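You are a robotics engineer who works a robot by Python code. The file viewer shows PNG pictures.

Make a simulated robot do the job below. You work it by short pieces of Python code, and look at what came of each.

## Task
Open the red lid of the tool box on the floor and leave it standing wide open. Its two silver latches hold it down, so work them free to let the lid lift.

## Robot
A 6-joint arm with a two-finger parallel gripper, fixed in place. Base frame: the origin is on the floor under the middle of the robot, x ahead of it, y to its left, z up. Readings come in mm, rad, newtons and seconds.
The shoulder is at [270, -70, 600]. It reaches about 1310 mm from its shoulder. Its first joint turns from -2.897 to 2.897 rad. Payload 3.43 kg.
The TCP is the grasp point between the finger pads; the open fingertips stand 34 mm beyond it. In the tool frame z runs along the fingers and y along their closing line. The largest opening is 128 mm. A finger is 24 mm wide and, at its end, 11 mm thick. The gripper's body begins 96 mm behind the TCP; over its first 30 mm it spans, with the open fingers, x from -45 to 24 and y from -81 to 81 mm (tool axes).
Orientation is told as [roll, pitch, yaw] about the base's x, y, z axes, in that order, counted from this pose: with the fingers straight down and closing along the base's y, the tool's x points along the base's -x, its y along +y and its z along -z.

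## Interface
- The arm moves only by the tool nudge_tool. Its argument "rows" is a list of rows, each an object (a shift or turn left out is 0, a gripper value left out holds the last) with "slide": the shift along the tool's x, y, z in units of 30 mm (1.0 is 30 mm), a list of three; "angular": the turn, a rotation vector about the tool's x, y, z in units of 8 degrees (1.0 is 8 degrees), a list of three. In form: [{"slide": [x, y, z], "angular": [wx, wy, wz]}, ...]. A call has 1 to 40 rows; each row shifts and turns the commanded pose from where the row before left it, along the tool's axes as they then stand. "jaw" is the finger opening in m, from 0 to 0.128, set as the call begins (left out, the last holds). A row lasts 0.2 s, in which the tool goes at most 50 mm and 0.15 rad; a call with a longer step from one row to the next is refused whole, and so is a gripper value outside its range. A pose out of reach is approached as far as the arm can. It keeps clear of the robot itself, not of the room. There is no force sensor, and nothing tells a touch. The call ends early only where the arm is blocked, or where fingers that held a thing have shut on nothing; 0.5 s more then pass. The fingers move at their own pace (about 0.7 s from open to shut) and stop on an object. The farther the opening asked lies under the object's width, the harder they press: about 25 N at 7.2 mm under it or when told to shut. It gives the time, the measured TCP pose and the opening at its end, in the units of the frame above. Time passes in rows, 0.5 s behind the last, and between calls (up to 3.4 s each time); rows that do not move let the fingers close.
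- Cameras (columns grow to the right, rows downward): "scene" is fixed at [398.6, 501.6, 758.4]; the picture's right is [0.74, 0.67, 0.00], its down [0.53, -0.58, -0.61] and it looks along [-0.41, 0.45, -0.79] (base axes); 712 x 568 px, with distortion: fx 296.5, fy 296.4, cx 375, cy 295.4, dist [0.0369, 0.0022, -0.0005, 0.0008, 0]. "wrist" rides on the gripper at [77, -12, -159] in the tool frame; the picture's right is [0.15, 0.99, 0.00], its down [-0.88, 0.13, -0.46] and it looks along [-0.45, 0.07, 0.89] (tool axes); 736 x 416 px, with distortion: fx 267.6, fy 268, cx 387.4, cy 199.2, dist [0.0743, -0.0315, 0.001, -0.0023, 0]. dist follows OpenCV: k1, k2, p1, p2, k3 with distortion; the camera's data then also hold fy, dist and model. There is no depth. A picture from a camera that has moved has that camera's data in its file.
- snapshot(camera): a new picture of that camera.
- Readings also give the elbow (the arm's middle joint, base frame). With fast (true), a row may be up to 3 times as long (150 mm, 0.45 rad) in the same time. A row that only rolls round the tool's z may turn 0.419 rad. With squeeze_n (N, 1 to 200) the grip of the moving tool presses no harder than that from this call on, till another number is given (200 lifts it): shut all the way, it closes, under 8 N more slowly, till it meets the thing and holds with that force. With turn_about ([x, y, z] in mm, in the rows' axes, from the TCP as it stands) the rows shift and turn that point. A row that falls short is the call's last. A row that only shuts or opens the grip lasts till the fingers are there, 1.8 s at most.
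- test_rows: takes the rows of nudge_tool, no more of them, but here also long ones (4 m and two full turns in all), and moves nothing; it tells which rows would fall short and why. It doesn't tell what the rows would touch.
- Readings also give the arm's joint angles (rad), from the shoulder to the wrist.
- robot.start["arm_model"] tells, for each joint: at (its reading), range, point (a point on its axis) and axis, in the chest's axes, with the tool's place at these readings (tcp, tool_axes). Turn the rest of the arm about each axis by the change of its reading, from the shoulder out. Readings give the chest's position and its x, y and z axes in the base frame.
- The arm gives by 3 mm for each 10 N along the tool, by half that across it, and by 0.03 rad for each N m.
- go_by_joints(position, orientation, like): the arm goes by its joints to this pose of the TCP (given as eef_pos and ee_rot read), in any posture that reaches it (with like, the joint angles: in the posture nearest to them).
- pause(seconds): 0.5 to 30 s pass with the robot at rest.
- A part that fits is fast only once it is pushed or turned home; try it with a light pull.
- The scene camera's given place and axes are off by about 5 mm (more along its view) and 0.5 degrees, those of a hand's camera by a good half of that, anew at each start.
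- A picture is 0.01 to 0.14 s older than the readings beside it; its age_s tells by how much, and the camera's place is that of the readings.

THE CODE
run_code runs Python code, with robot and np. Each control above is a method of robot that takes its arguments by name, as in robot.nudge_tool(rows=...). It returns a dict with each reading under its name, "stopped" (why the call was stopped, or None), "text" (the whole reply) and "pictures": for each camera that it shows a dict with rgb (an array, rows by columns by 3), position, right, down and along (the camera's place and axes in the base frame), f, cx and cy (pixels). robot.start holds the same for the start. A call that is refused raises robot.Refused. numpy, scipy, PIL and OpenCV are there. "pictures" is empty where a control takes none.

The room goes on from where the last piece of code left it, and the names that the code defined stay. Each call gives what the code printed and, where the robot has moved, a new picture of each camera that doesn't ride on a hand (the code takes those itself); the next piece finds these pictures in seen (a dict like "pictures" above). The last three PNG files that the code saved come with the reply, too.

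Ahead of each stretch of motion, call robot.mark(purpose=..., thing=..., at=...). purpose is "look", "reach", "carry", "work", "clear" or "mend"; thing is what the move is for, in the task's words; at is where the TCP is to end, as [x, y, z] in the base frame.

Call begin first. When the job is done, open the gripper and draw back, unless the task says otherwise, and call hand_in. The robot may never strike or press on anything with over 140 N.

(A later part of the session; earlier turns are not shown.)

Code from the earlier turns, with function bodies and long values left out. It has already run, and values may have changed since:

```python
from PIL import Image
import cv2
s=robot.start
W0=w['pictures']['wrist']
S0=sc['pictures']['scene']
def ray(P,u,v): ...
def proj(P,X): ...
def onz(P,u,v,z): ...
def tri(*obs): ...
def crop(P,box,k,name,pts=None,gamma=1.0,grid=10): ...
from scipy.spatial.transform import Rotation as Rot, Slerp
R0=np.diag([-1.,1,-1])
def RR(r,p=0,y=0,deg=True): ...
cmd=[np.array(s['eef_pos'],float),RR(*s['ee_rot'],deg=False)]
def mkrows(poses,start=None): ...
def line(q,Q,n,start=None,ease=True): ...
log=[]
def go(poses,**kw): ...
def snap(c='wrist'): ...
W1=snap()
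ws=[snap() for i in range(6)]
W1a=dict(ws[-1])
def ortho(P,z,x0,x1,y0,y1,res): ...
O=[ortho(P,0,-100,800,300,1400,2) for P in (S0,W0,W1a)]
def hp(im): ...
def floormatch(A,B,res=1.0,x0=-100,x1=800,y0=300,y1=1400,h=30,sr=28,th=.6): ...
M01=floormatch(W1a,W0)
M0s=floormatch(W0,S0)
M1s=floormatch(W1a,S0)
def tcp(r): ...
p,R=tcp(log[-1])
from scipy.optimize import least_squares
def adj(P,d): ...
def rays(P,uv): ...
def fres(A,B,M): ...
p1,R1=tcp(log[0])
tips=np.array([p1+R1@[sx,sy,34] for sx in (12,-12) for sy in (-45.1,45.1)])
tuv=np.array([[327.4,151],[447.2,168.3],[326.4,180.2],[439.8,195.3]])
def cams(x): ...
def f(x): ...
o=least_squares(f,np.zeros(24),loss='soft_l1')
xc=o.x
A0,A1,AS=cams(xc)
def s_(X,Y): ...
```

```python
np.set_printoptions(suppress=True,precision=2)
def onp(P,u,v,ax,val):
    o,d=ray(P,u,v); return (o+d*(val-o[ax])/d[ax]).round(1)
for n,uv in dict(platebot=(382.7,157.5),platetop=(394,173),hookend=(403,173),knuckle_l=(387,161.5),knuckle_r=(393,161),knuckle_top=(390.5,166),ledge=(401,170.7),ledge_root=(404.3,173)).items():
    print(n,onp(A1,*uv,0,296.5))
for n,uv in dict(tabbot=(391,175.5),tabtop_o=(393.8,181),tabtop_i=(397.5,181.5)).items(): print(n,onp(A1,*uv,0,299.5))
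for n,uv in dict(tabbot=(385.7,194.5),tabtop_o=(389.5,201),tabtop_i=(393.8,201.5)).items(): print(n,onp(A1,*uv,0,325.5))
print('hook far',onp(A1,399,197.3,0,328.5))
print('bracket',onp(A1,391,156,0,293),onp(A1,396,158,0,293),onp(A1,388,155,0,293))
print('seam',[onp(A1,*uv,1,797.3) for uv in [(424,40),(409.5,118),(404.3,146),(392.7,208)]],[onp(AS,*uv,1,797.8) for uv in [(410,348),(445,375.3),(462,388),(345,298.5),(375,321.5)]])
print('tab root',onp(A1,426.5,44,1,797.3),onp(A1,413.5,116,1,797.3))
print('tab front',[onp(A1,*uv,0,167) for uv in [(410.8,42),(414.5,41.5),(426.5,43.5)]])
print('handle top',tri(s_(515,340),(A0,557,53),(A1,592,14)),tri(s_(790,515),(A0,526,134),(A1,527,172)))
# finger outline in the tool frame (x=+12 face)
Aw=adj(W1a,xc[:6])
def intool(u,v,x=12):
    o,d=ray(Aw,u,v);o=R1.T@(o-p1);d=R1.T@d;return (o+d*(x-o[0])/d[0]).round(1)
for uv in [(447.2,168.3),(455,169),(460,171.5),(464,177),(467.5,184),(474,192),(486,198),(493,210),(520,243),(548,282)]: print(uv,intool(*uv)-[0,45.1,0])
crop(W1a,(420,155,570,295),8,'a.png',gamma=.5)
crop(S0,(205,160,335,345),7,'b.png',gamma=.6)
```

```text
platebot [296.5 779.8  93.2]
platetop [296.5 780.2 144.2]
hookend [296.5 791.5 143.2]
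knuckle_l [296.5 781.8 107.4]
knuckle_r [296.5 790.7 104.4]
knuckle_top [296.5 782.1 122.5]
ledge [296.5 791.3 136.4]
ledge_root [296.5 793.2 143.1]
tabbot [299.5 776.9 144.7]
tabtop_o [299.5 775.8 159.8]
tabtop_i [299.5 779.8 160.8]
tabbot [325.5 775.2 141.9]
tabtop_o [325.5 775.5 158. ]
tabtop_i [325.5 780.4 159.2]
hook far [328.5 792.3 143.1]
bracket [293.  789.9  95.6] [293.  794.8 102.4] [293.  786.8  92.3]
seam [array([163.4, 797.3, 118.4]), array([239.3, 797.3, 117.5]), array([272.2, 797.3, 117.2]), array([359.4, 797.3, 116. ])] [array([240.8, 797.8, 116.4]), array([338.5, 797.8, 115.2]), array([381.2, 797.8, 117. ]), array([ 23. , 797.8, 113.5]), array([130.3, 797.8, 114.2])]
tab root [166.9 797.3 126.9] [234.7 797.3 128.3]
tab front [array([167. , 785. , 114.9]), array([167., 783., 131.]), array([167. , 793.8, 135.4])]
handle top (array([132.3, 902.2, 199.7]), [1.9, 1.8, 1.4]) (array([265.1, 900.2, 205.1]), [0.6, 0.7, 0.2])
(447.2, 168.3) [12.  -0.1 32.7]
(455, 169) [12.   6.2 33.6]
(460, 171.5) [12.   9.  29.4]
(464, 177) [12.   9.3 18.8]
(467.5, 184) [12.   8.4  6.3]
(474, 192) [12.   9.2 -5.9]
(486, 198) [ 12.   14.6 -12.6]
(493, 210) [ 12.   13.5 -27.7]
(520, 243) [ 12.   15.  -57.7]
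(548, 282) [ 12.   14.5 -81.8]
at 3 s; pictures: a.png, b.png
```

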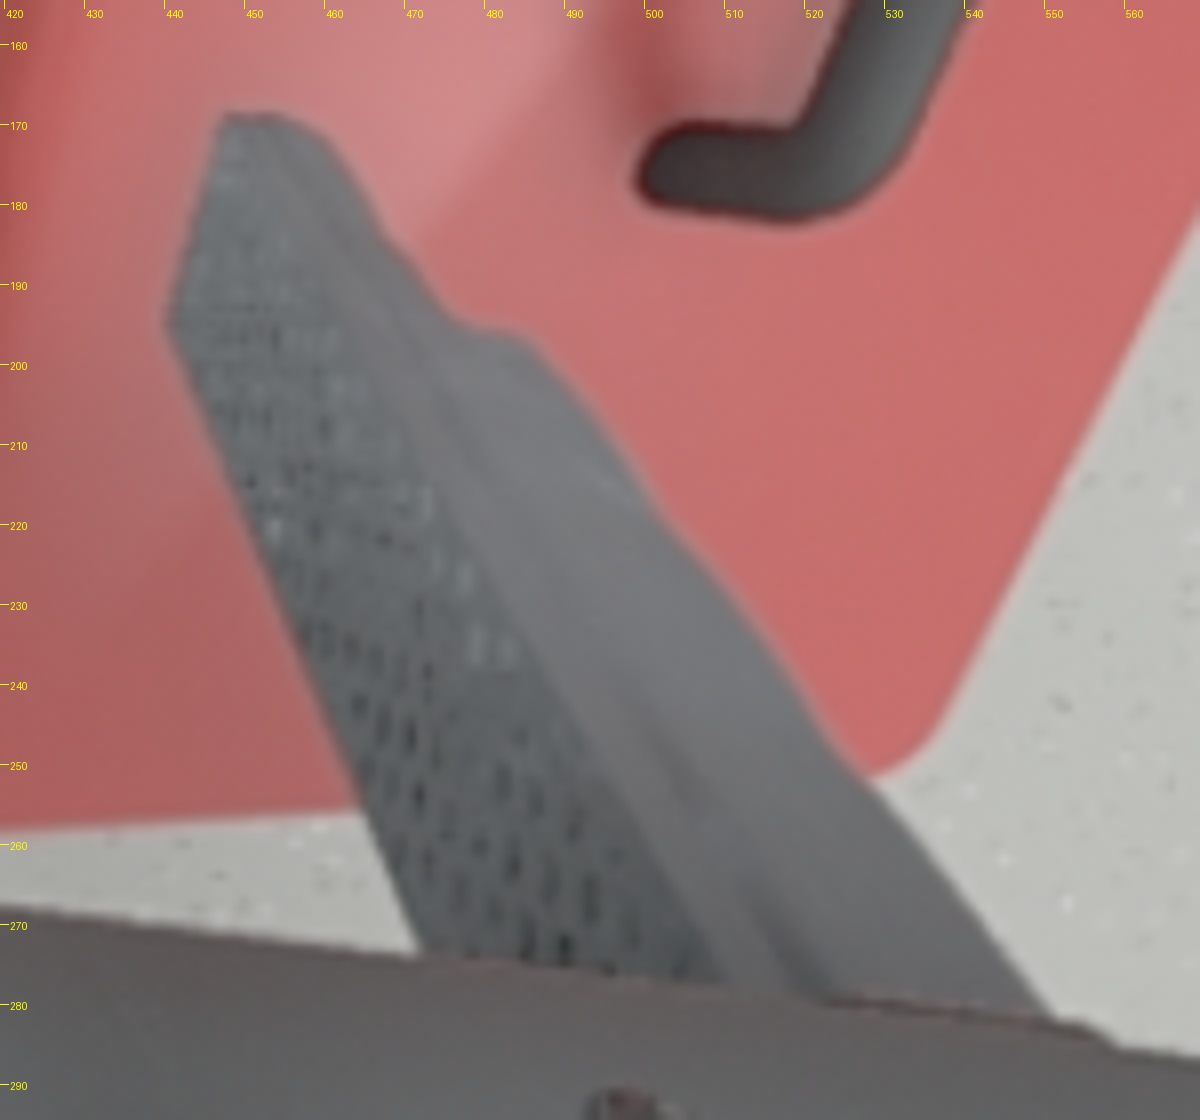

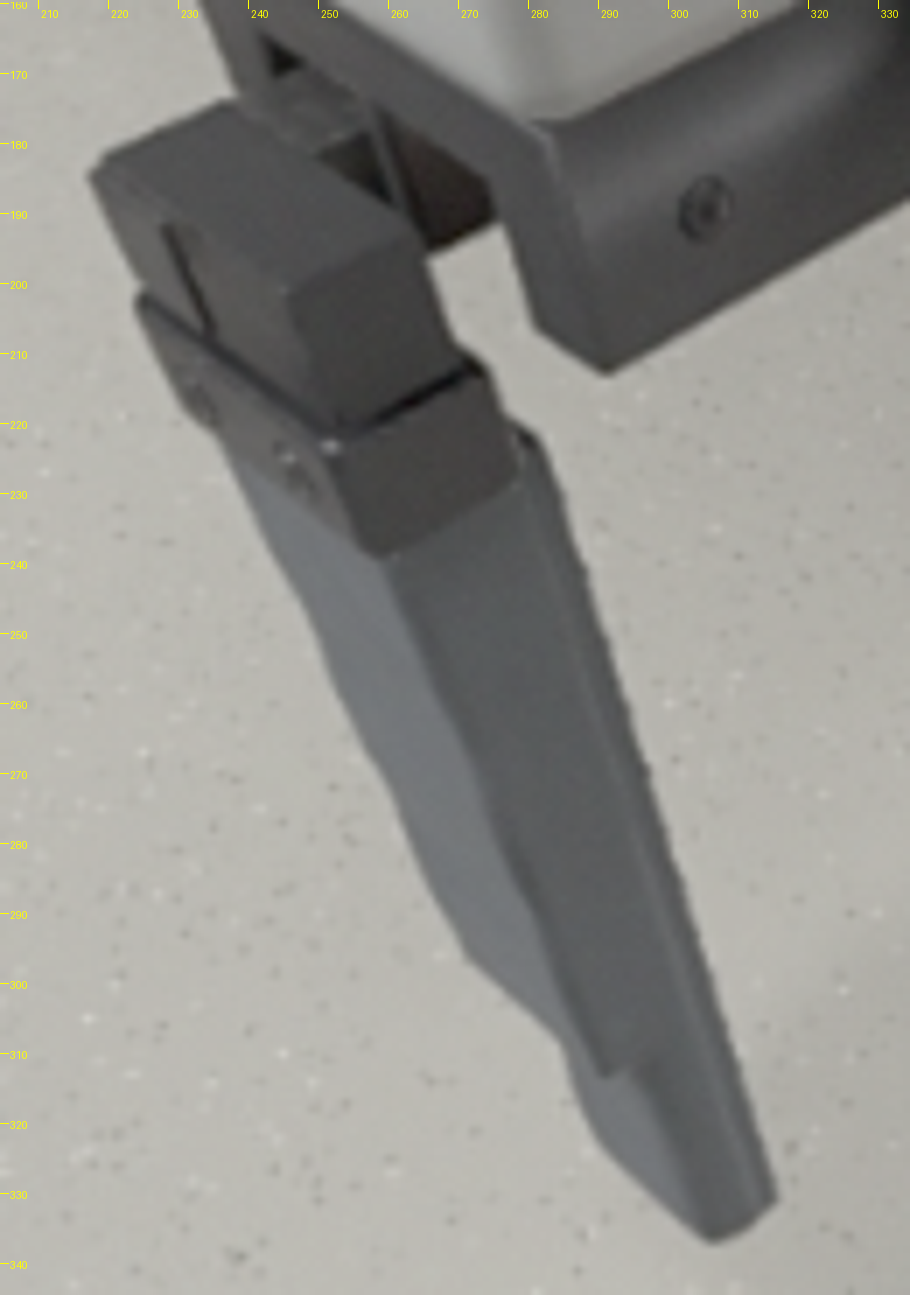

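```python
am=s['arm_model'];CP=np.array(s['chest position']);CA=np.array(s['chest axes']).T
def fk(q):
    p=np.array(am['tcp'],float);R=np.array(am['tool_axes']).T
    for i in range(6,-1,-1):
        a=np.array(am['axis'][i])
        if not a.any(): continue
        M=Rot.from_rotvec(a/np.linalg.norm(a)*(q[i]-am['at'][i])).as_matrix();c=np.array(am['point'][i])
        p=c+M@(p-c);R=M@R
    return CP+CA@p,CA@R
def ik(p,R,q0):
    def f(q):
        a,B=fk(q);return np.r_[a-p,300*Rot.from_matrix(B.T@R).as_rotvec(),.3*(q-q0)]
    return least_squares(f,np.array(q0,float)).x
def joints(P,show=True):
    q=np.array(log[-1]['joint angles'])
    for p,R in P:
        q=ik(p,R,q)
        if show: print(np.round(p,1),Rot.from_matrix(R@R0).as_euler('xyz',degrees=True).round(1),q.round(2))
def Rpl(x,y,roll):
    # roll about base x, then a small turn about the closing line so that the fingers stay in the arm's plane
    R=RR(roll);n=np.array([y+70,-(x-270.5),0.]);n/=np.linalg.norm(n)
    a=np.arctan(-(n@R[:,2])/(n@R[:,0]))
    return R@Rot.from_rotvec([0,a,0]).as_matrix()
def tippose(X,roll,off):
    R=Rpl(X[0],X[1],roll);return (np.array(X,float)-R@np.array([0,off,34.]),R)
PV=np.array([787,99.])
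def latchpt(x,th,a,r):
    t=np.radians(th);return np.array([x,PV[0]+a*np.cos(t)-r*np.sin(t),PV[1]+a*np.sin(t)+r*np.cos(t)])
print(fk(log[-1]['joint angles'])[0],log[-1]['eef_pos'])
J=40
pre=tippose([312.4,783.5,172],8,J/2)
P=line(*pre,6)+[tippose([312.4,784,148.5],8,J/2)]+[tippose(latchpt(312.4,th,-7,49.5+th/15),8+th*.3,J/2) for th in range(0,91,10)]
joints(P)
```

```text
[262.14 733.98 265.97] [261.7, 732.8, 262.8]
[265.7 736.8 257.6] [14.5 -0.  -0. ] [-1.58  0.91  0.    1.75 -0.01  0.22  1.59]
[275.  741.2 246.7] [13.2 -0.1 -0. ] [-1.57  0.94  0.    1.72 -0.    0.25  1.57]
[287.1 747.  232.4] [11.5 -0.2 -0. ] [-1.55  0.97  0.    1.68  0.    0.29  1.55]
[299.2 752.8 218.2] [ 9.8 -0.3 -0. ] [-1.54  1.    0.    1.64  0.    0.33  1.53]
[308.5 757.2 207.3] [ 8.5 -0.4 -0.1] [-1.52  1.02  0.    1.61  0.    0.36  1.52]
[312.2 759.  202.9] [ 8.  -0.4 -0.1] [-1.52  1.03  0.    1.59  0.    0.37  1.52]
[312.2 759.5 179.4] [ 8.  -0.4 -0.1] [-1.52  1.07  0.    1.58  0.    0.35  1.52]
[312.2 755.5 179.4] [ 8.  -0.4 -0.1] [-1.52  1.07  0.    1.59  0.    0.35  1.52]
[312.1 745.3 176.7] [11.  -0.5 -0.1] [-1.52  1.05  0.    1.65  0.    0.25  1.52]
[312.  735.4 172.5] [14.  -0.7 -0.2] [-1.52  1.04  0.    1.71  0.    0.15  1.52]
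[311.9 726.1 166.8] [17.  -0.8 -0.2] [-1.52  1.04  0.    1.76  0.01  0.05  1.51]
[311.8 717.7 159.6] [20.  -0.9 -0.3] [-1.52  1.04  0.    1.8  -0.01 -0.06  1.53]
[311.7 710.3 151.1] [23.  -1.1 -0.5] [-1.52  1.05  0.    1.84 -0.   -0.16  1.53]
[311.6 704.3 141.5] [26.  -1.2 -0.6] [-1.52  1.07  0.    1.87 -0.   -0.25  1.53]
[311.5 699.7 131. ] [29.  -1.3 -0.7] [-1.52  1.09  0.    1.9  -0.   -0.35  1.53]
[311.5 696.8 119.9] [32.  -1.3 -0.8] [-1.52  1.11  0.    1.91 -0.   -0.45  1.53]
[311.4 695.6 108.4] [35.  -1.4 -1. ] [-1.52  1.14  0.    1.92 -0.   -0.53  1.53]
at 3 s; pictures: none, as the robot has not moved
```

```python
def tippose(X,roll,off,pl=False):
    R=Rpl(X[0],X[1],roll) if pl else RR(roll);return (np.array(X,float)-R@np.array([0,off,34.]),R)
pre=tippose([312.4,783.5,172],6,J/2)
robot.mark(purpose='reach',thing='right silver latch',at=pre[0].tolist())
r=go(line(*pre,6),jaw=J/1000)
def view(r,ctr,pts=(),hw=55,k=10,gamma=.6):
    W=snap();A=adj(W,xc[:6]);p,R=tcp(r)
    Image.fromarray(W['rgb']).resize((1472,832),Image.LANCZOS).save('w.png')
    u,v=proj(A,ctr)[0].astype(int)
    crop(A,(u-hw,v-hw,u+hw,v+hw),k,'a.png',gamma=gamma,pts=proj(A,pts) if len(pts) else None)
    print('far tip inner',p+R@[0,r['width']/2,34],'near tip inner',p+R@[0,-r['width']/2,34])
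    return W,A
def latchpts(x): return [[x-13,775.6,159],[x-13,780,159],[x+13,775.6,159],[x+13,780,159],[x-16,780,93],[x+16,780,93],[x-16,780,143.5],[x-16,792,143.5],[x-40,797.5,116.5],[x-60,797.5,116.5]]
W2,A2=view(r,[312,785,140],latchpts(312.4))
```

```text
stopped None t 5.2 pos [309.8, 758.9, 203.9] rot [ 6.  -0.1  0.2] w 39.7 err [-2.6 -1.2  0.2] q [-1.52, 1.035, 0.0, 1.571, 0.009, 0.428, 1.511]
far tip inner [309.79 782.2  172.17] near tip inner [309.92 742.72 168.01]
at 5 s; pictures: scene, w.png, a.png
```

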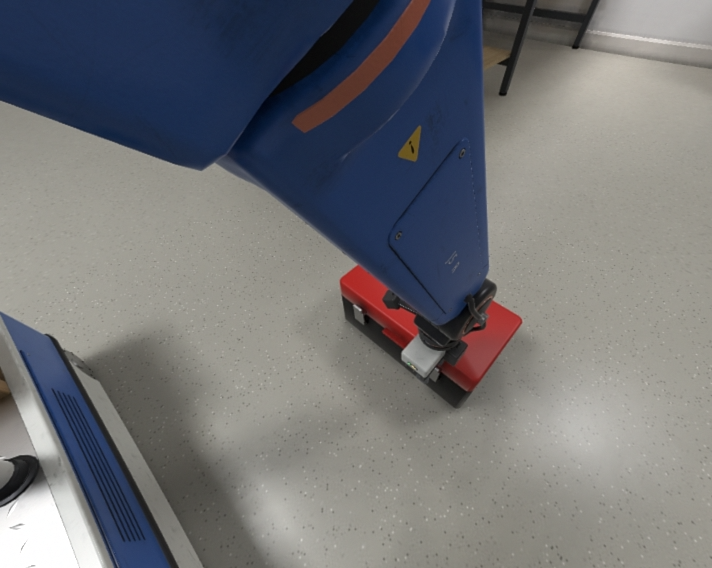

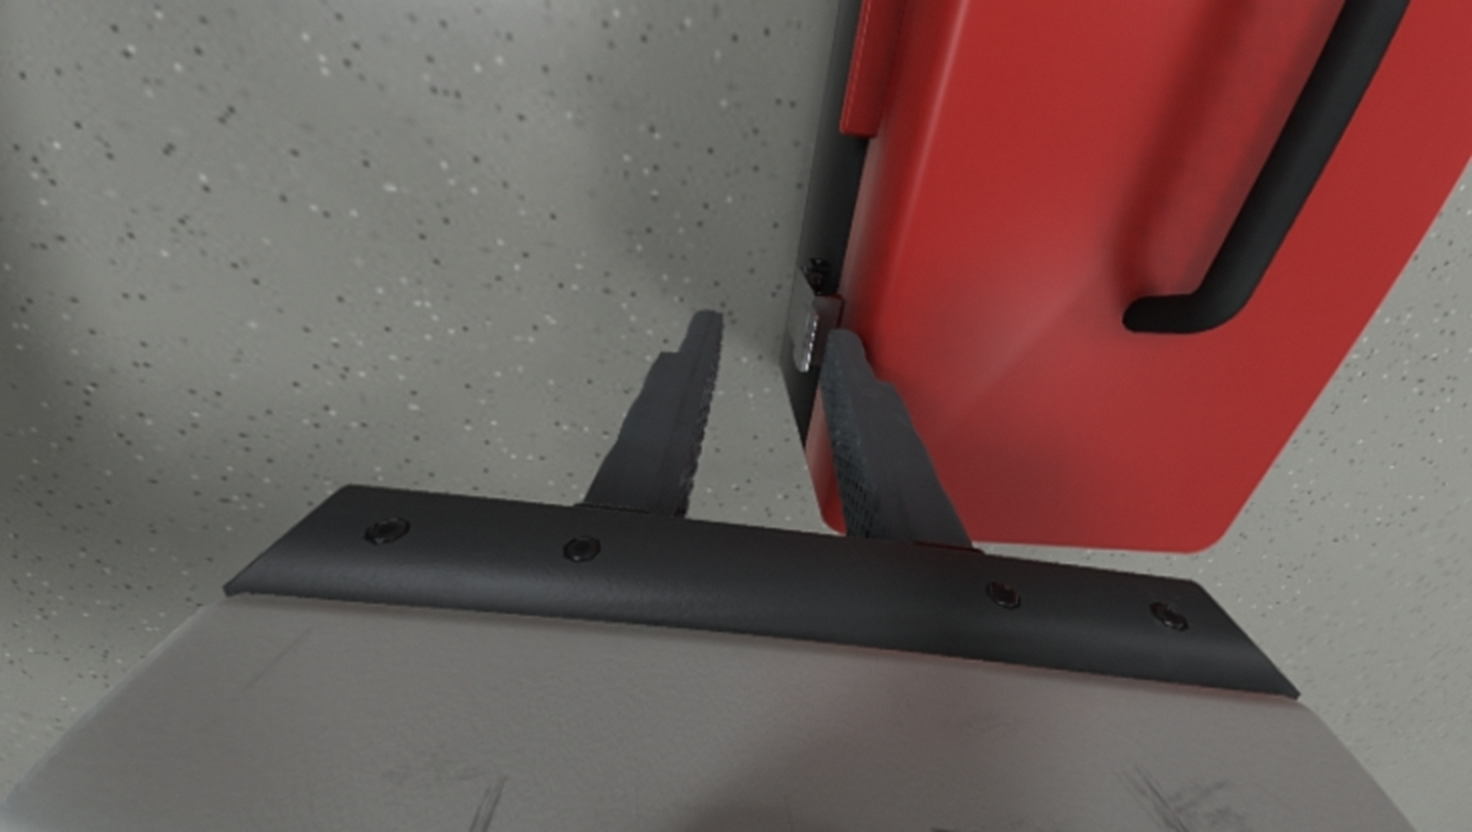

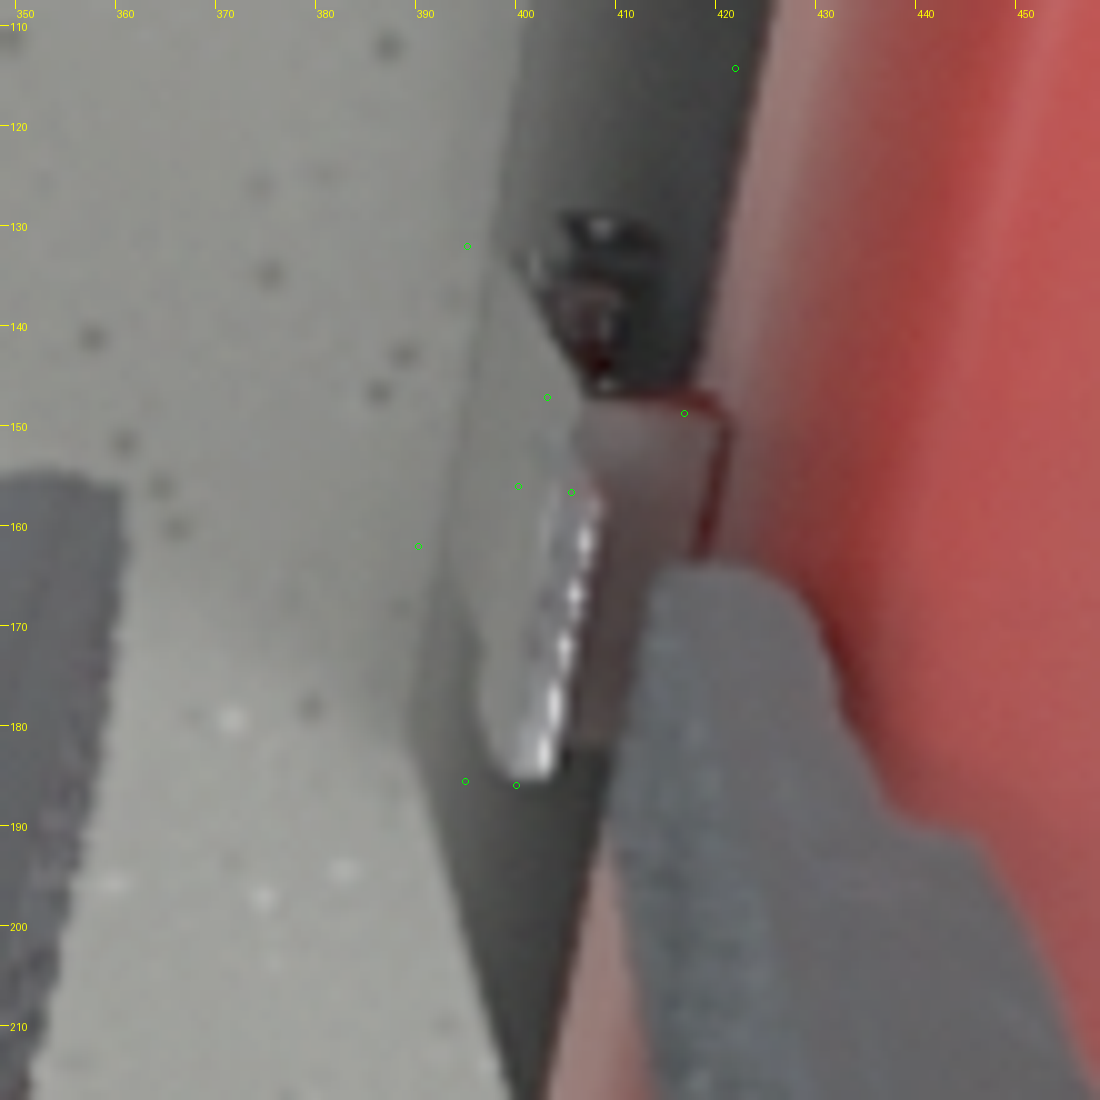

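```python
Cw=np.stack([Aw['right'],Aw['down'],Aw['along']],1)
HE=(R1.T@(Aw['position']-p1),R1.T@Cw)   # camera in tool frame
def toolfrom(A):
    C=np.stack([A['right'],A['down'],A['along']],1);R=C@np.linalg.inv(HE[1]);return A['position']-R@HE[0],R
def register(A,refs):
    Ms=[floormatch(A,B,th=.75) for B in refs]
    def f(d):
        a=adj(A,d);return np.concatenate([fres(a,B,M)/.3 for B,M in zip(refs,Ms) if M]+[d/np.array([3,3,3,.5,.5,.5])])
    o=least_squares(f,np.zeros(6),loss='soft_l1');print('reg',[len(M) for M in Ms],o.x,np.median(abs(o.fun)))
    return adj(A,o.x)
B2=register(A2,[A0,A1,AS])
for A in (A2,B2):
    p,R=toolfrom(A);print(p,Rot.from_matrix(R@R0).as_euler('xyz',degrees=True),'tip',p+R@[0,19.9,34])
print('tab inner top',onp(B2,408.7,157,2,159),onp(B2,403.8,185.5,2,159),'outer',onp(B2,398,185,2,159))
print('top +x',tri((A1,393.8,201.3),(B2,403.8,185.5),(A0,450.7,150)))
print('hook',tri((A1,394,172.7),(B2,406.5,147.5)),tri((A1,403,173.3),(B2,420,149)))
print('seam',onp(B2,423,120,2,116.5),onp(B2,404,210,2,116.5))
print('pin',tri((A1,391.3,156),(B2,408.5,130)))
print('lid tab corner',tri((A1,400.3,116),(B2,420,66),(A0,459.3,103)))
crop(B2,(405,0,475,85),12,'a.png',gamma=.6,grid=5)
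```

```text
reg [49, 50, 41] [-2.48  0.6  -0.76 -0.02 -0.05 -0.01] 0.06906953943304947
[311.22 761.   204.65] [ 6.08 -0.02  0.11] tip [311.18 784.39 172.95]
[311.84 758.33 205.34] [ 6.04 -0.05  0.09] tip [311.83 781.7  173.62]
tab inner top [300.2 779.9 159. ] [325.5 780.5 159. ] outer [325.5 775.4 159. ]
top +x (array([326.8, 781.6, 156.3]), [0.2, 0.5, 0.6])
hook (array([297.5, 780.9, 141.5]), [0.3, 0.3]) (array([298.3, 793.1, 139.7]), [0.1, 0.1])
seam [277.9 796.9 116.5] [373.1 796.4 116.5]
pin (array([292.3, 789.5,  98. ]), [0.1, 0.1])
lid tab corner (array([235.9, 782.1, 128.6]), [0.3, 0.2, 0.3])
at 5 s; pictures: a.png
```

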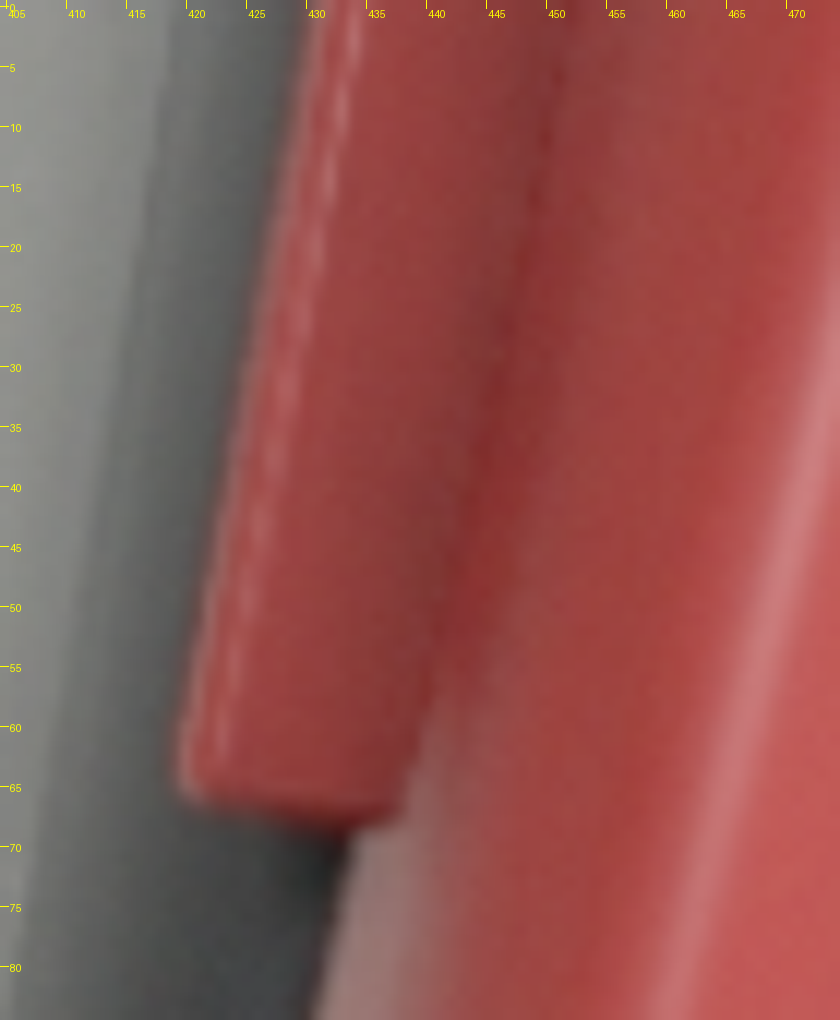

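```python
print(toolfrom(A1)[0]-[262,735,262],toolfrom(B2)[0]-cmd[0])
cmd[0]=cmd[0]+[-.4,-1.8,1.6]
PV=np.array([789.3,98.])
def pull(x,ths,roll=6):
    return [tippose(latchpt(x,th,-8.3,48.5+12*max(0,np.sin(np.radians(th-roll)))),roll,J/2) for th in ths]
inn=tippose([312.6,783.4,146.5],6,J/2)
robot.mark(purpose='reach',thing='right silver latch',at=inn[0].tolist())
r=go(line(*inn,4))
W3,A3=view(r,[312,785,140]);crop(A3,(350,110,460,220),8,'b.png',gamma=.6)
```

```text
[-0.21 -1.79  1.91] [-0.56 -1.72  1.61]
stopped None t 6.4 pos [312.7, 760.6, 179.6] rot [ 6.1 -0.1  0.2] w 39.7 err [0.1 0.6 1.4] q [-1.52, 1.073, 0.0, 1.552, 0.009, 0.408, 1.511]
far tip inner [312.69 783.94 147.89] near tip inner [312.82 744.46 143.69]
at 6 s; pictures: scene, w.png, a.png, b.png
```

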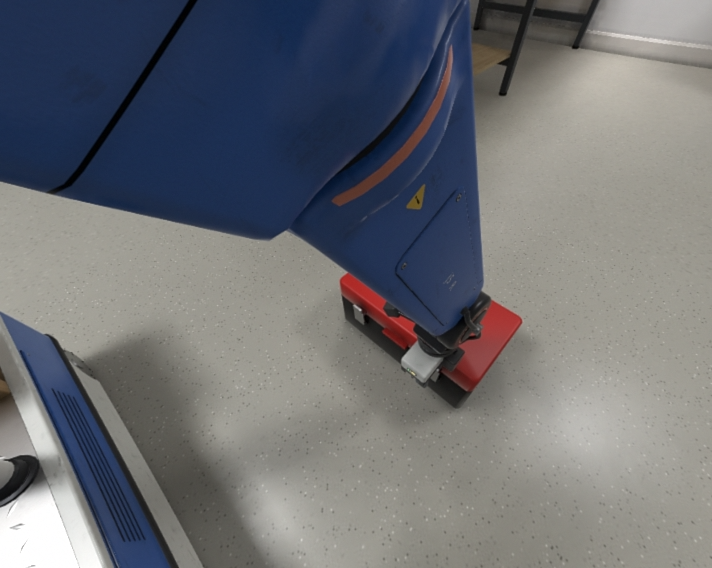

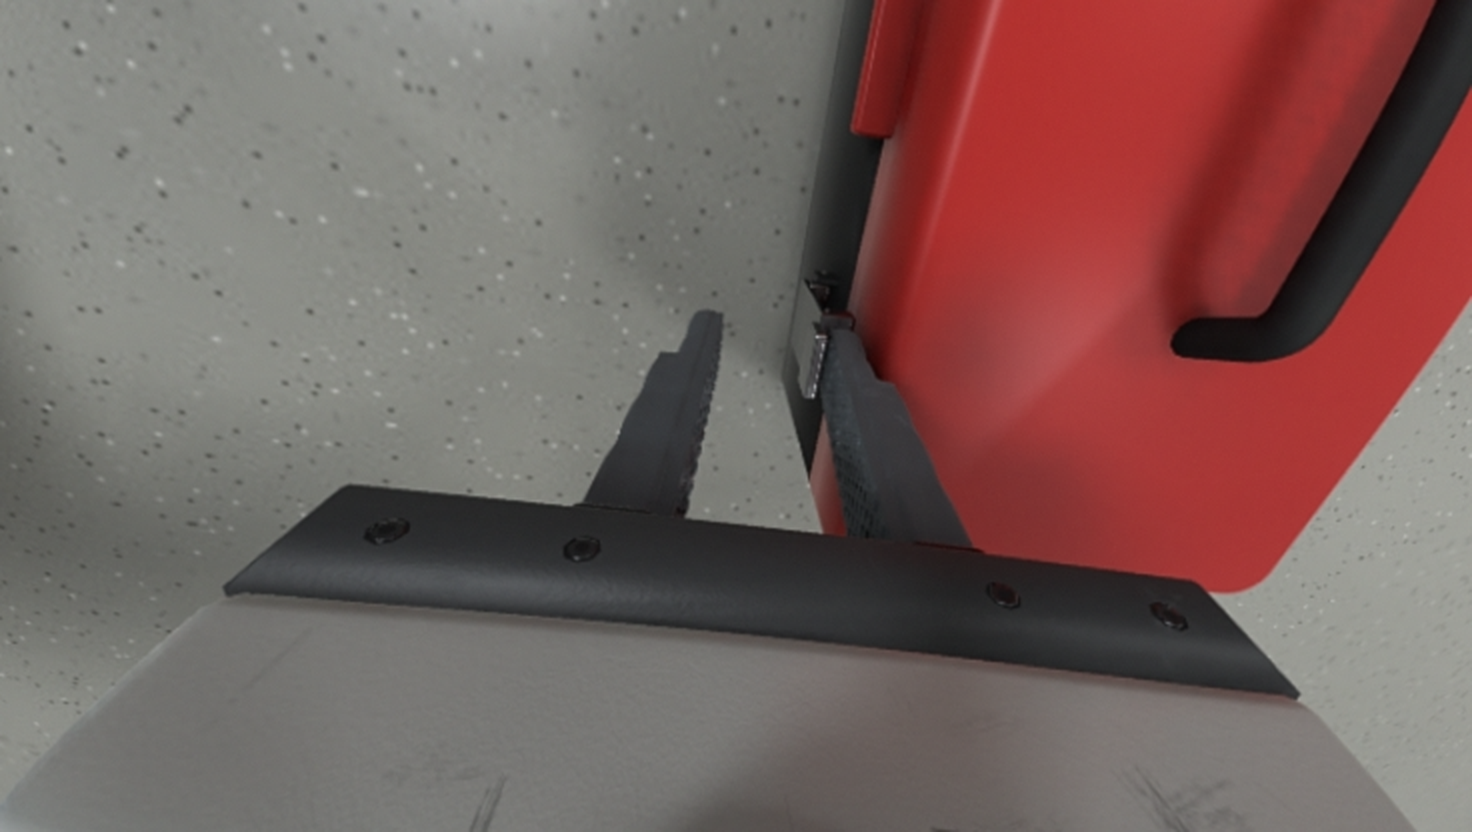

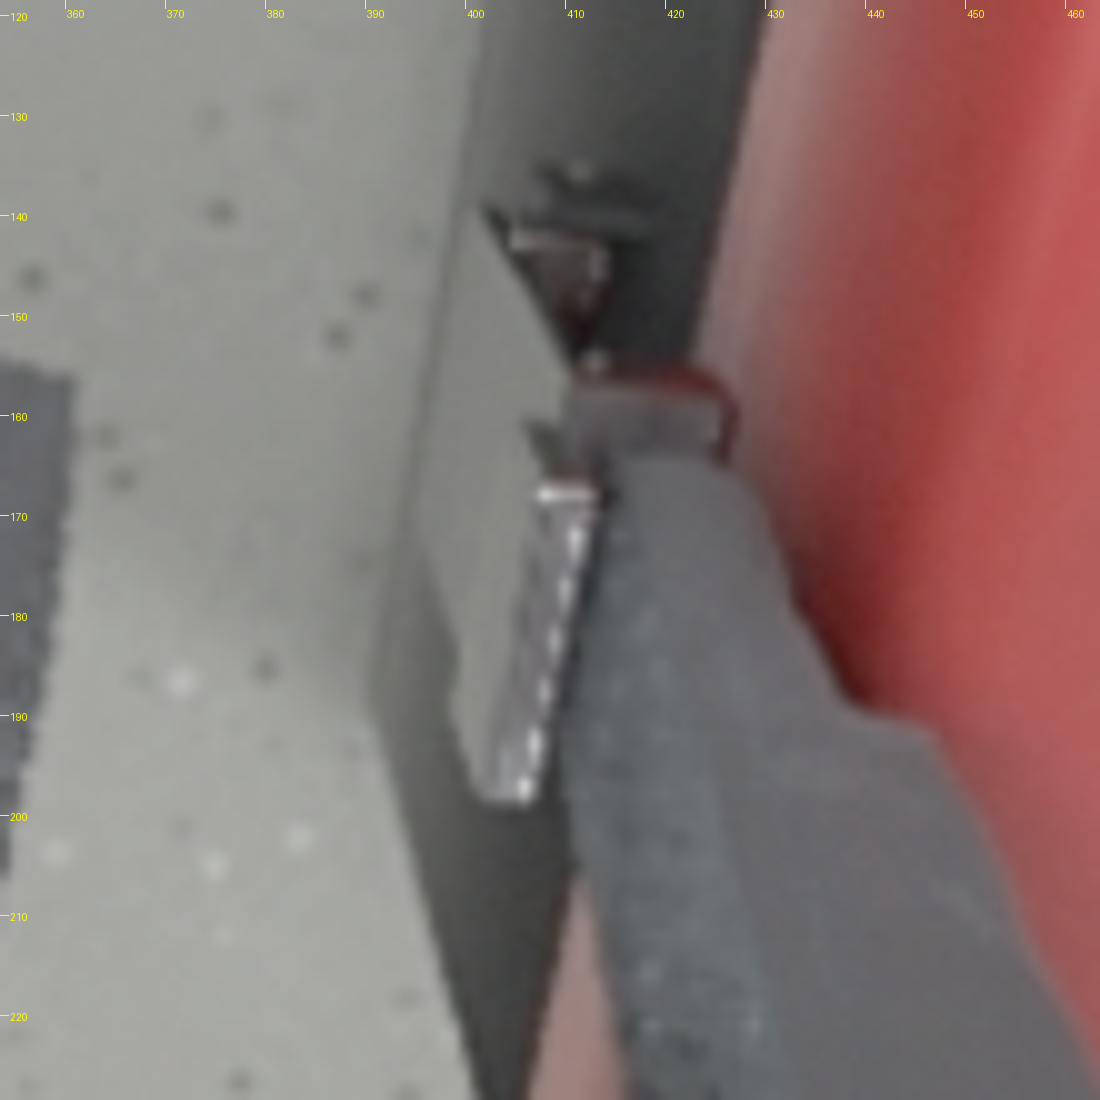

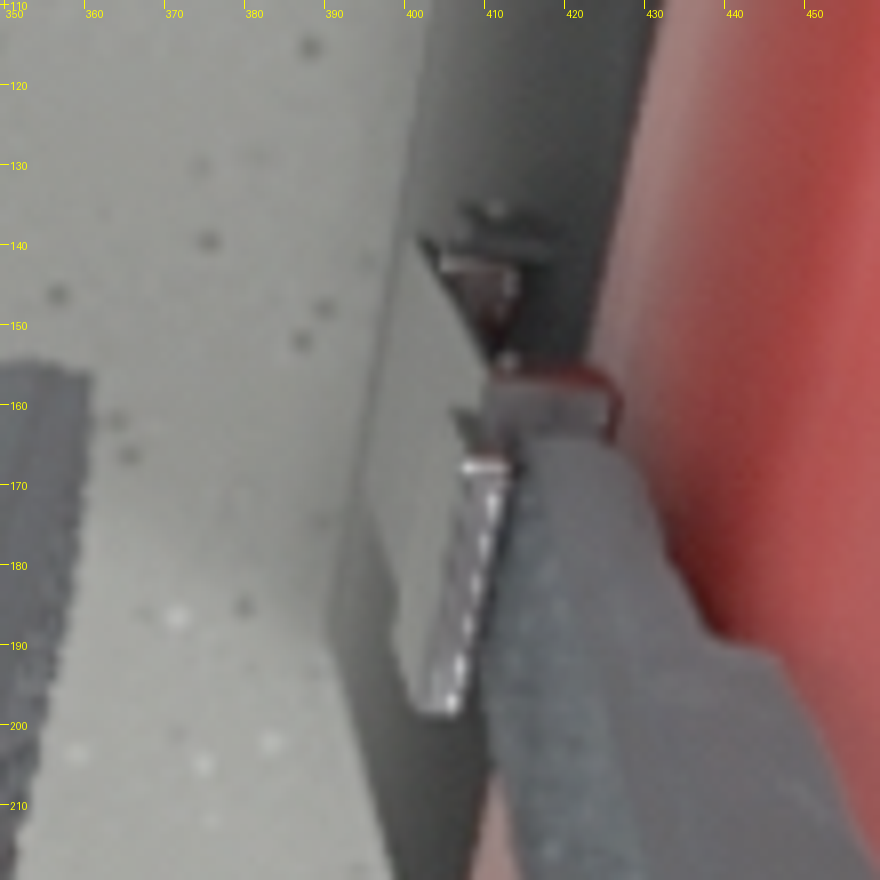

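```python
P=pull(312.6,[1,6,12,19,27,36,45])
robot.mark(purpose='work',thing='right silver latch',at=P[-1][0].tolist())
r=go(P)
W4,A4=view(r,[312,765,120],latchpts(312.6),hw=65,k=8)
```

```text
stopped None t 8.1 pos [314.5, 719.4, 162.9] rot [ 6.1 -0.1  0.2] w 39.7 err [ 1.9 -1.  -0.6] q [-1.515, 1.059, 0.0, 1.656, 0.012, 0.318, 1.501]
far tip inner [314.49 742.74 131.19] near tip inner [314.62 703.26 126.99]
at 8 s; pictures: scene, w.png, a.png
```

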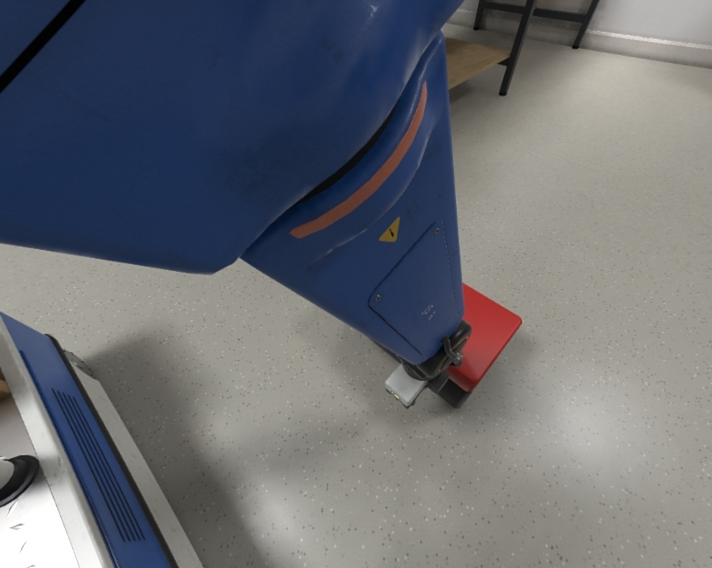

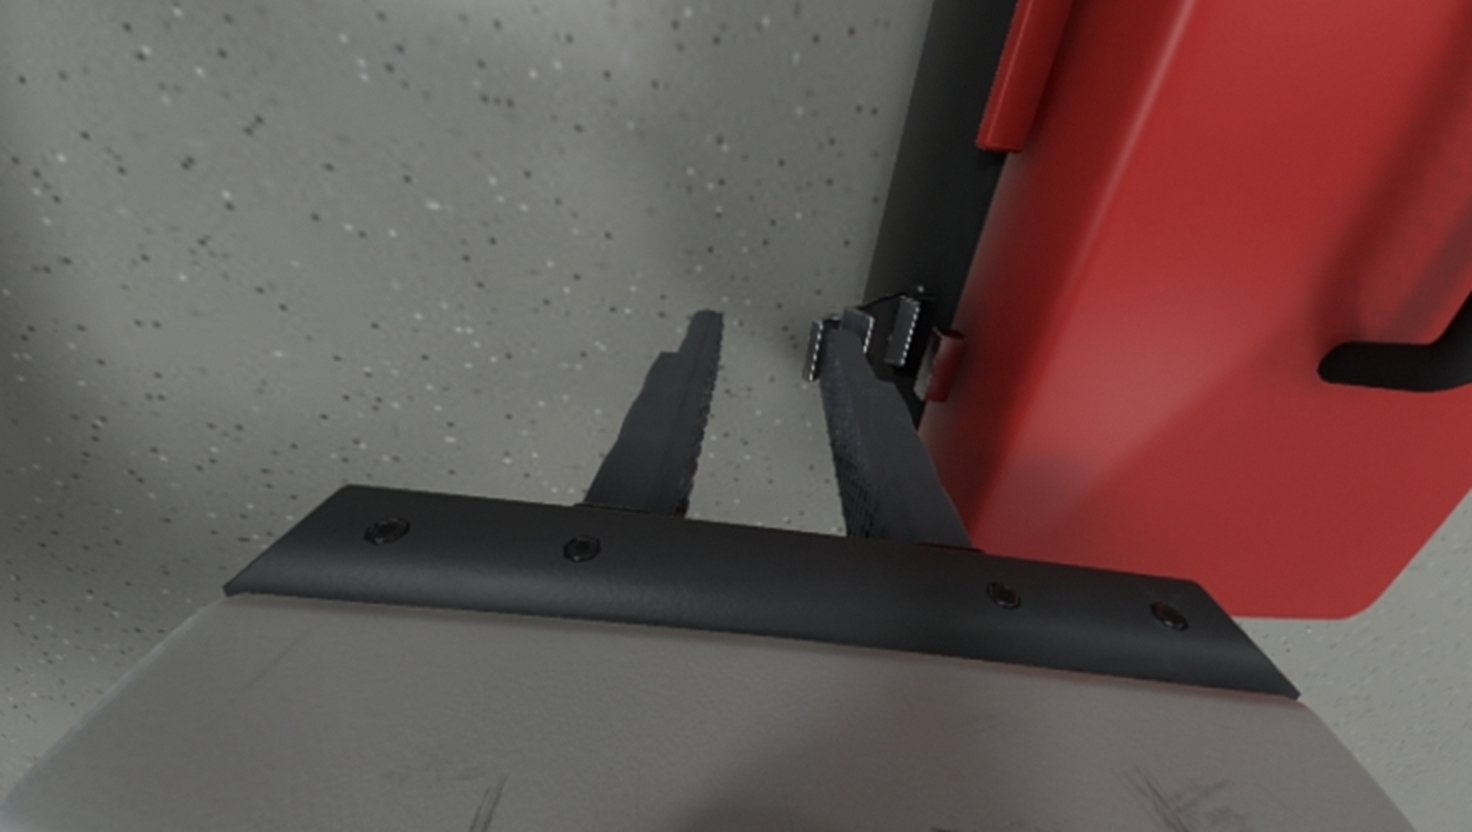

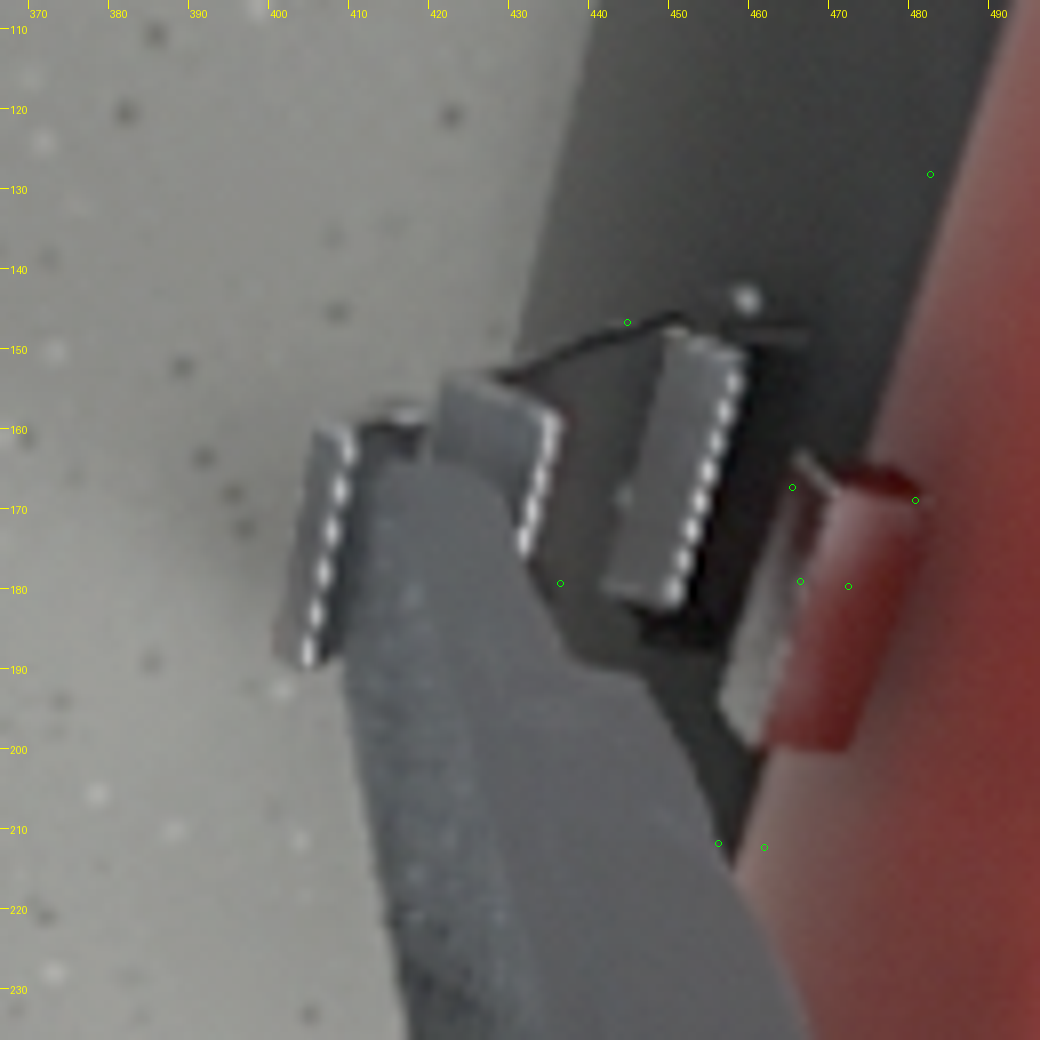

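```python
def pull(x,ths,roll=6):
    return [tippose(latchpt(x,th,-8.3,min(57.5,48.5+12*max(0,np.sin(np.radians(th-roll))))),roll,J/2) for th in ths]
P=pull(312.6,[52,61,70,76])
robot.mark(purpose='work',thing='right silver latch',at=P[-1][0].tolist())
r=go(P)
W5,A5=view(r,[312,765,110],hw=65,k=8)
B5=register(A5,[A0,A1])
p,R=toolfrom(B5);print(p-cmd[0],Rot.from_matrix(R@R0).as_euler('xyz',degrees=True))
u,v=proj(B5,[312,765,110])[0].astype(int)
crop(B5,(u-65,v-65,u+65,v+65),8,'a.png',gamma=.6,pts=proj(B5,[latchpt(x,th,-8.5,59.5) for x in (299.6,325.6) for th in (76,90)]+[[292.3,789.5,98],[270,797,116.5]]))
```

```text
stopped None t 9.4 pos [313.3, 708.9, 134.1] rot [ 6.  -0.1  0.2] w 39.6 err [ 0.7  0.8 -1.5] q [-1.513, 1.094, 0.0, 1.667, 0.014, 0.274, 1.499]
far tip inner [313.29 732.15 102.36] near tip inner [313.42 692.77  98.21]
reg [27, 34] [-0.34  1.95  1.7   0.47 -0.4  -0.24] 0.3404820367683925
[ 2.48  1.06 -1.52] [5.55 0.3  0.09]
at 9 s; pictures: scene, w.png, a.png
```

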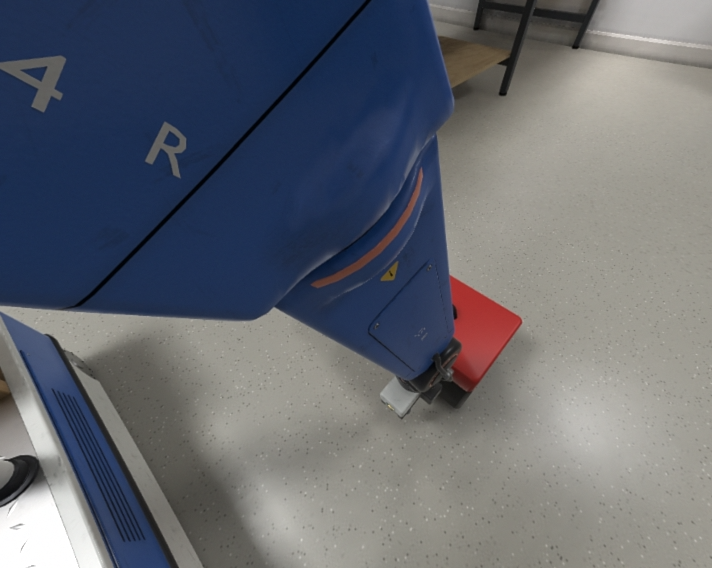

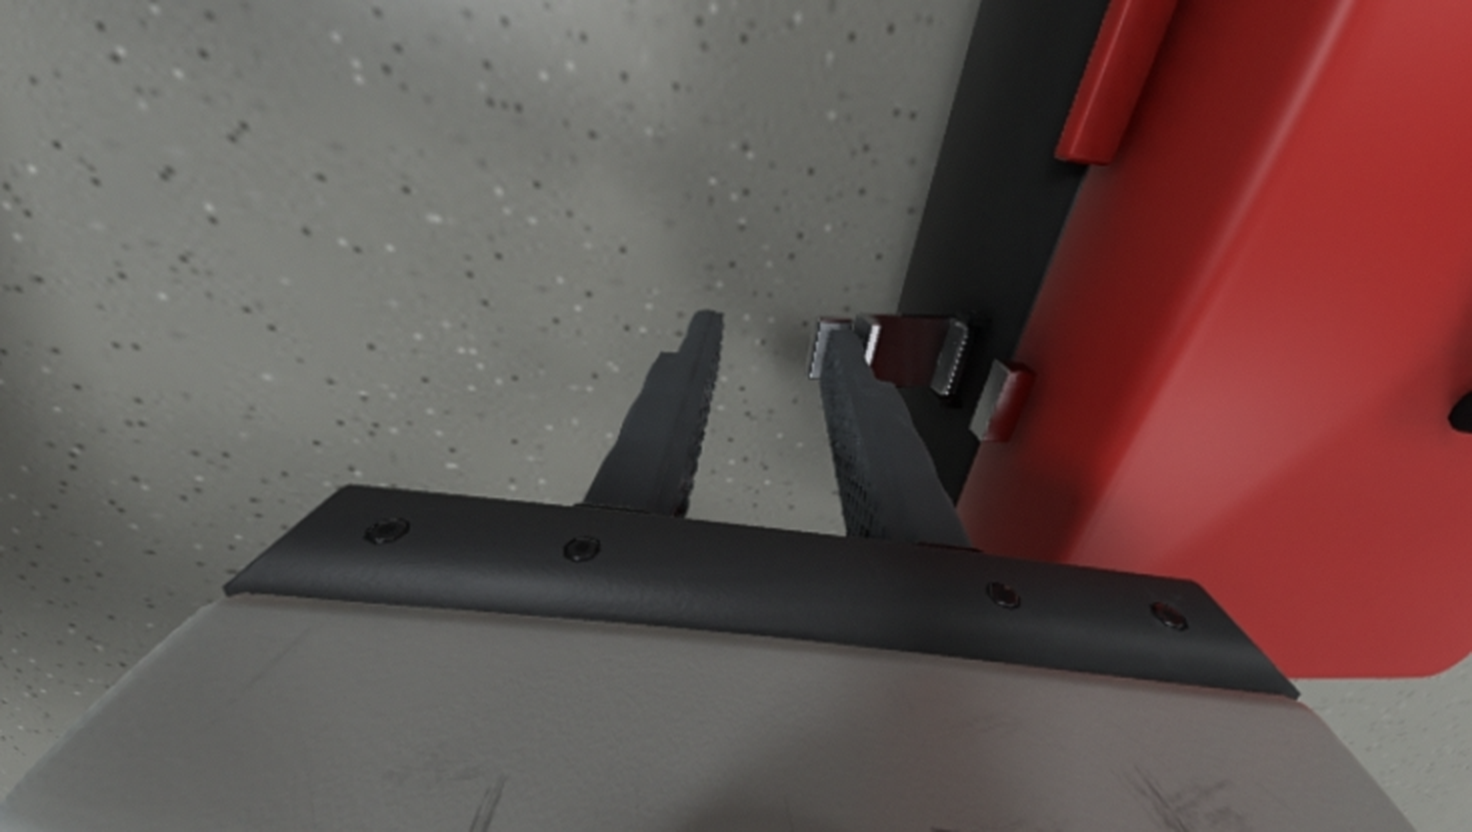

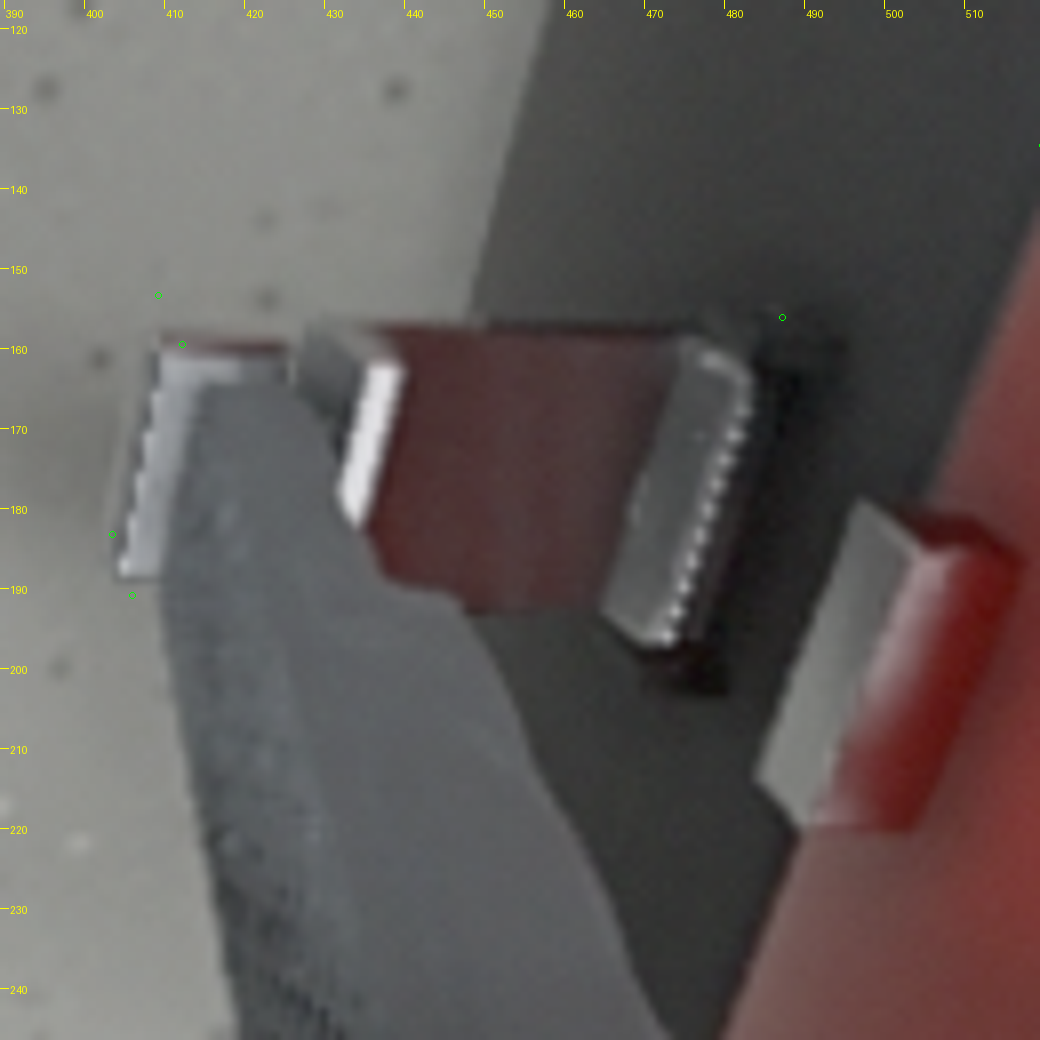

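```python
def bez(ctrl,Q,n):
    from math import comb
    C=[cmd[0]]+[np.array(c,float) for c in ctrl];m=len(C)-1
    sl=Slerp([0,1],Rot.from_matrix([cmd[1],Q]));out=[]
    for i in range(1,n+1):
        t=i/n;t=t*t*(3-2*t)
        out.append((sum(comb(m,k)*t**k*(1-t)**(m-k)*C[k] for k in range(m+1)),sl(t).as_matrix()))
    return out
pre=tippose([90,783.2,171],6,J/2)
P=bez([cmd[0]+[0,-3,75],pre[0]+[50,-10,15],pre[0]],pre[1],11)
joints(P)
robot.mark(purpose='reach',thing='left silver latch',at=pre[0].tolist())
r=go(P)
W6,A6=view(r,[90,785,140])
B6=register(A6,[A0,A1,AS])
p,R=toolfrom(B6);print(p-cmd[0],Rot.from_matrix(R@R0).as_euler('xyz',degrees=True),'tip',p+R@[0,19.9,34])
crop(B6,(349,108,459,218),10,'a.png',gamma=.6,pts=proj(B6,latchpts(90)))
```

```text
[312.3 707.9 140.7] [6. 0. 0.] [-1.52  1.09 -0.    1.67  0.02  0.28  1.5 ]
[308.9 708.3 153.7] [6. 0. 0.] [-1.52  1.07 -0.    1.68  0.02  0.29  1.5 ]
[297.1 710.7 170.2] [6. 0. 0.] [-1.54  1.04 -0.    1.69  0.01  0.31  1.52]
[273.8 716.  186.1] [6. 0. 0.] [-1.57  1.02 -0.    1.68  0.    0.33  1.57]
[239.8 724.2 198.5] [6. 0. 0.] [-1.61  1.01 -0.    1.67 -0.01  0.36  1.62]
[199.6 734.  206.1] [6. 0. 0.] [-1.66  1.01 -0.    1.63 -0.03  0.39  1.68]
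[160.3 743.6 209. ] [6. 0. 0.] [-1.71  1.02 -0.    1.6  -0.04  0.42  1.74]
[127.8 751.3 208.4] [6. 0. 0.] [-1.75  1.04 -0.    1.56 -0.04  0.44  1.79]
[105.7 756.4 206.1] [6. 0. 0.] [-1.77  1.05 -0.    1.53 -0.05  0.46  1.82]
[ 93.7 759.  203.7] [6. 0. 0.] [-1.79  1.06 -0.    1.52 -0.05  0.46  1.83]
[ 90.  759.8 202.7] [6. 0. 0.] [-1.79  1.06 -0.    1.51 -0.05  0.47  1.84]
stopped None t 12.0 pos [90.5, 759.7, 199.7] rot [ 6.  -0.1  0.2] w 39.4 err [ 0.5 -0.1 -3. ] q [-1.791, 1.061, 0.0, 1.51, -0.059, 0.466, 1.841]
far tip inner [ 90.49 782.86 167.95] near tip inner [ 90.62 743.67 163.82]
reg [39, 15, 50] [-0.43  0.9  -0.46  0.05 -0.09  0.06] 0.09263538710456487
[ 1.93  0.25 -0.74] [ 6.02 -0.09  0.11] tip [ 91.94 783.36 170.25]
at 12 s; pictures: scene, w.png, a.png
```

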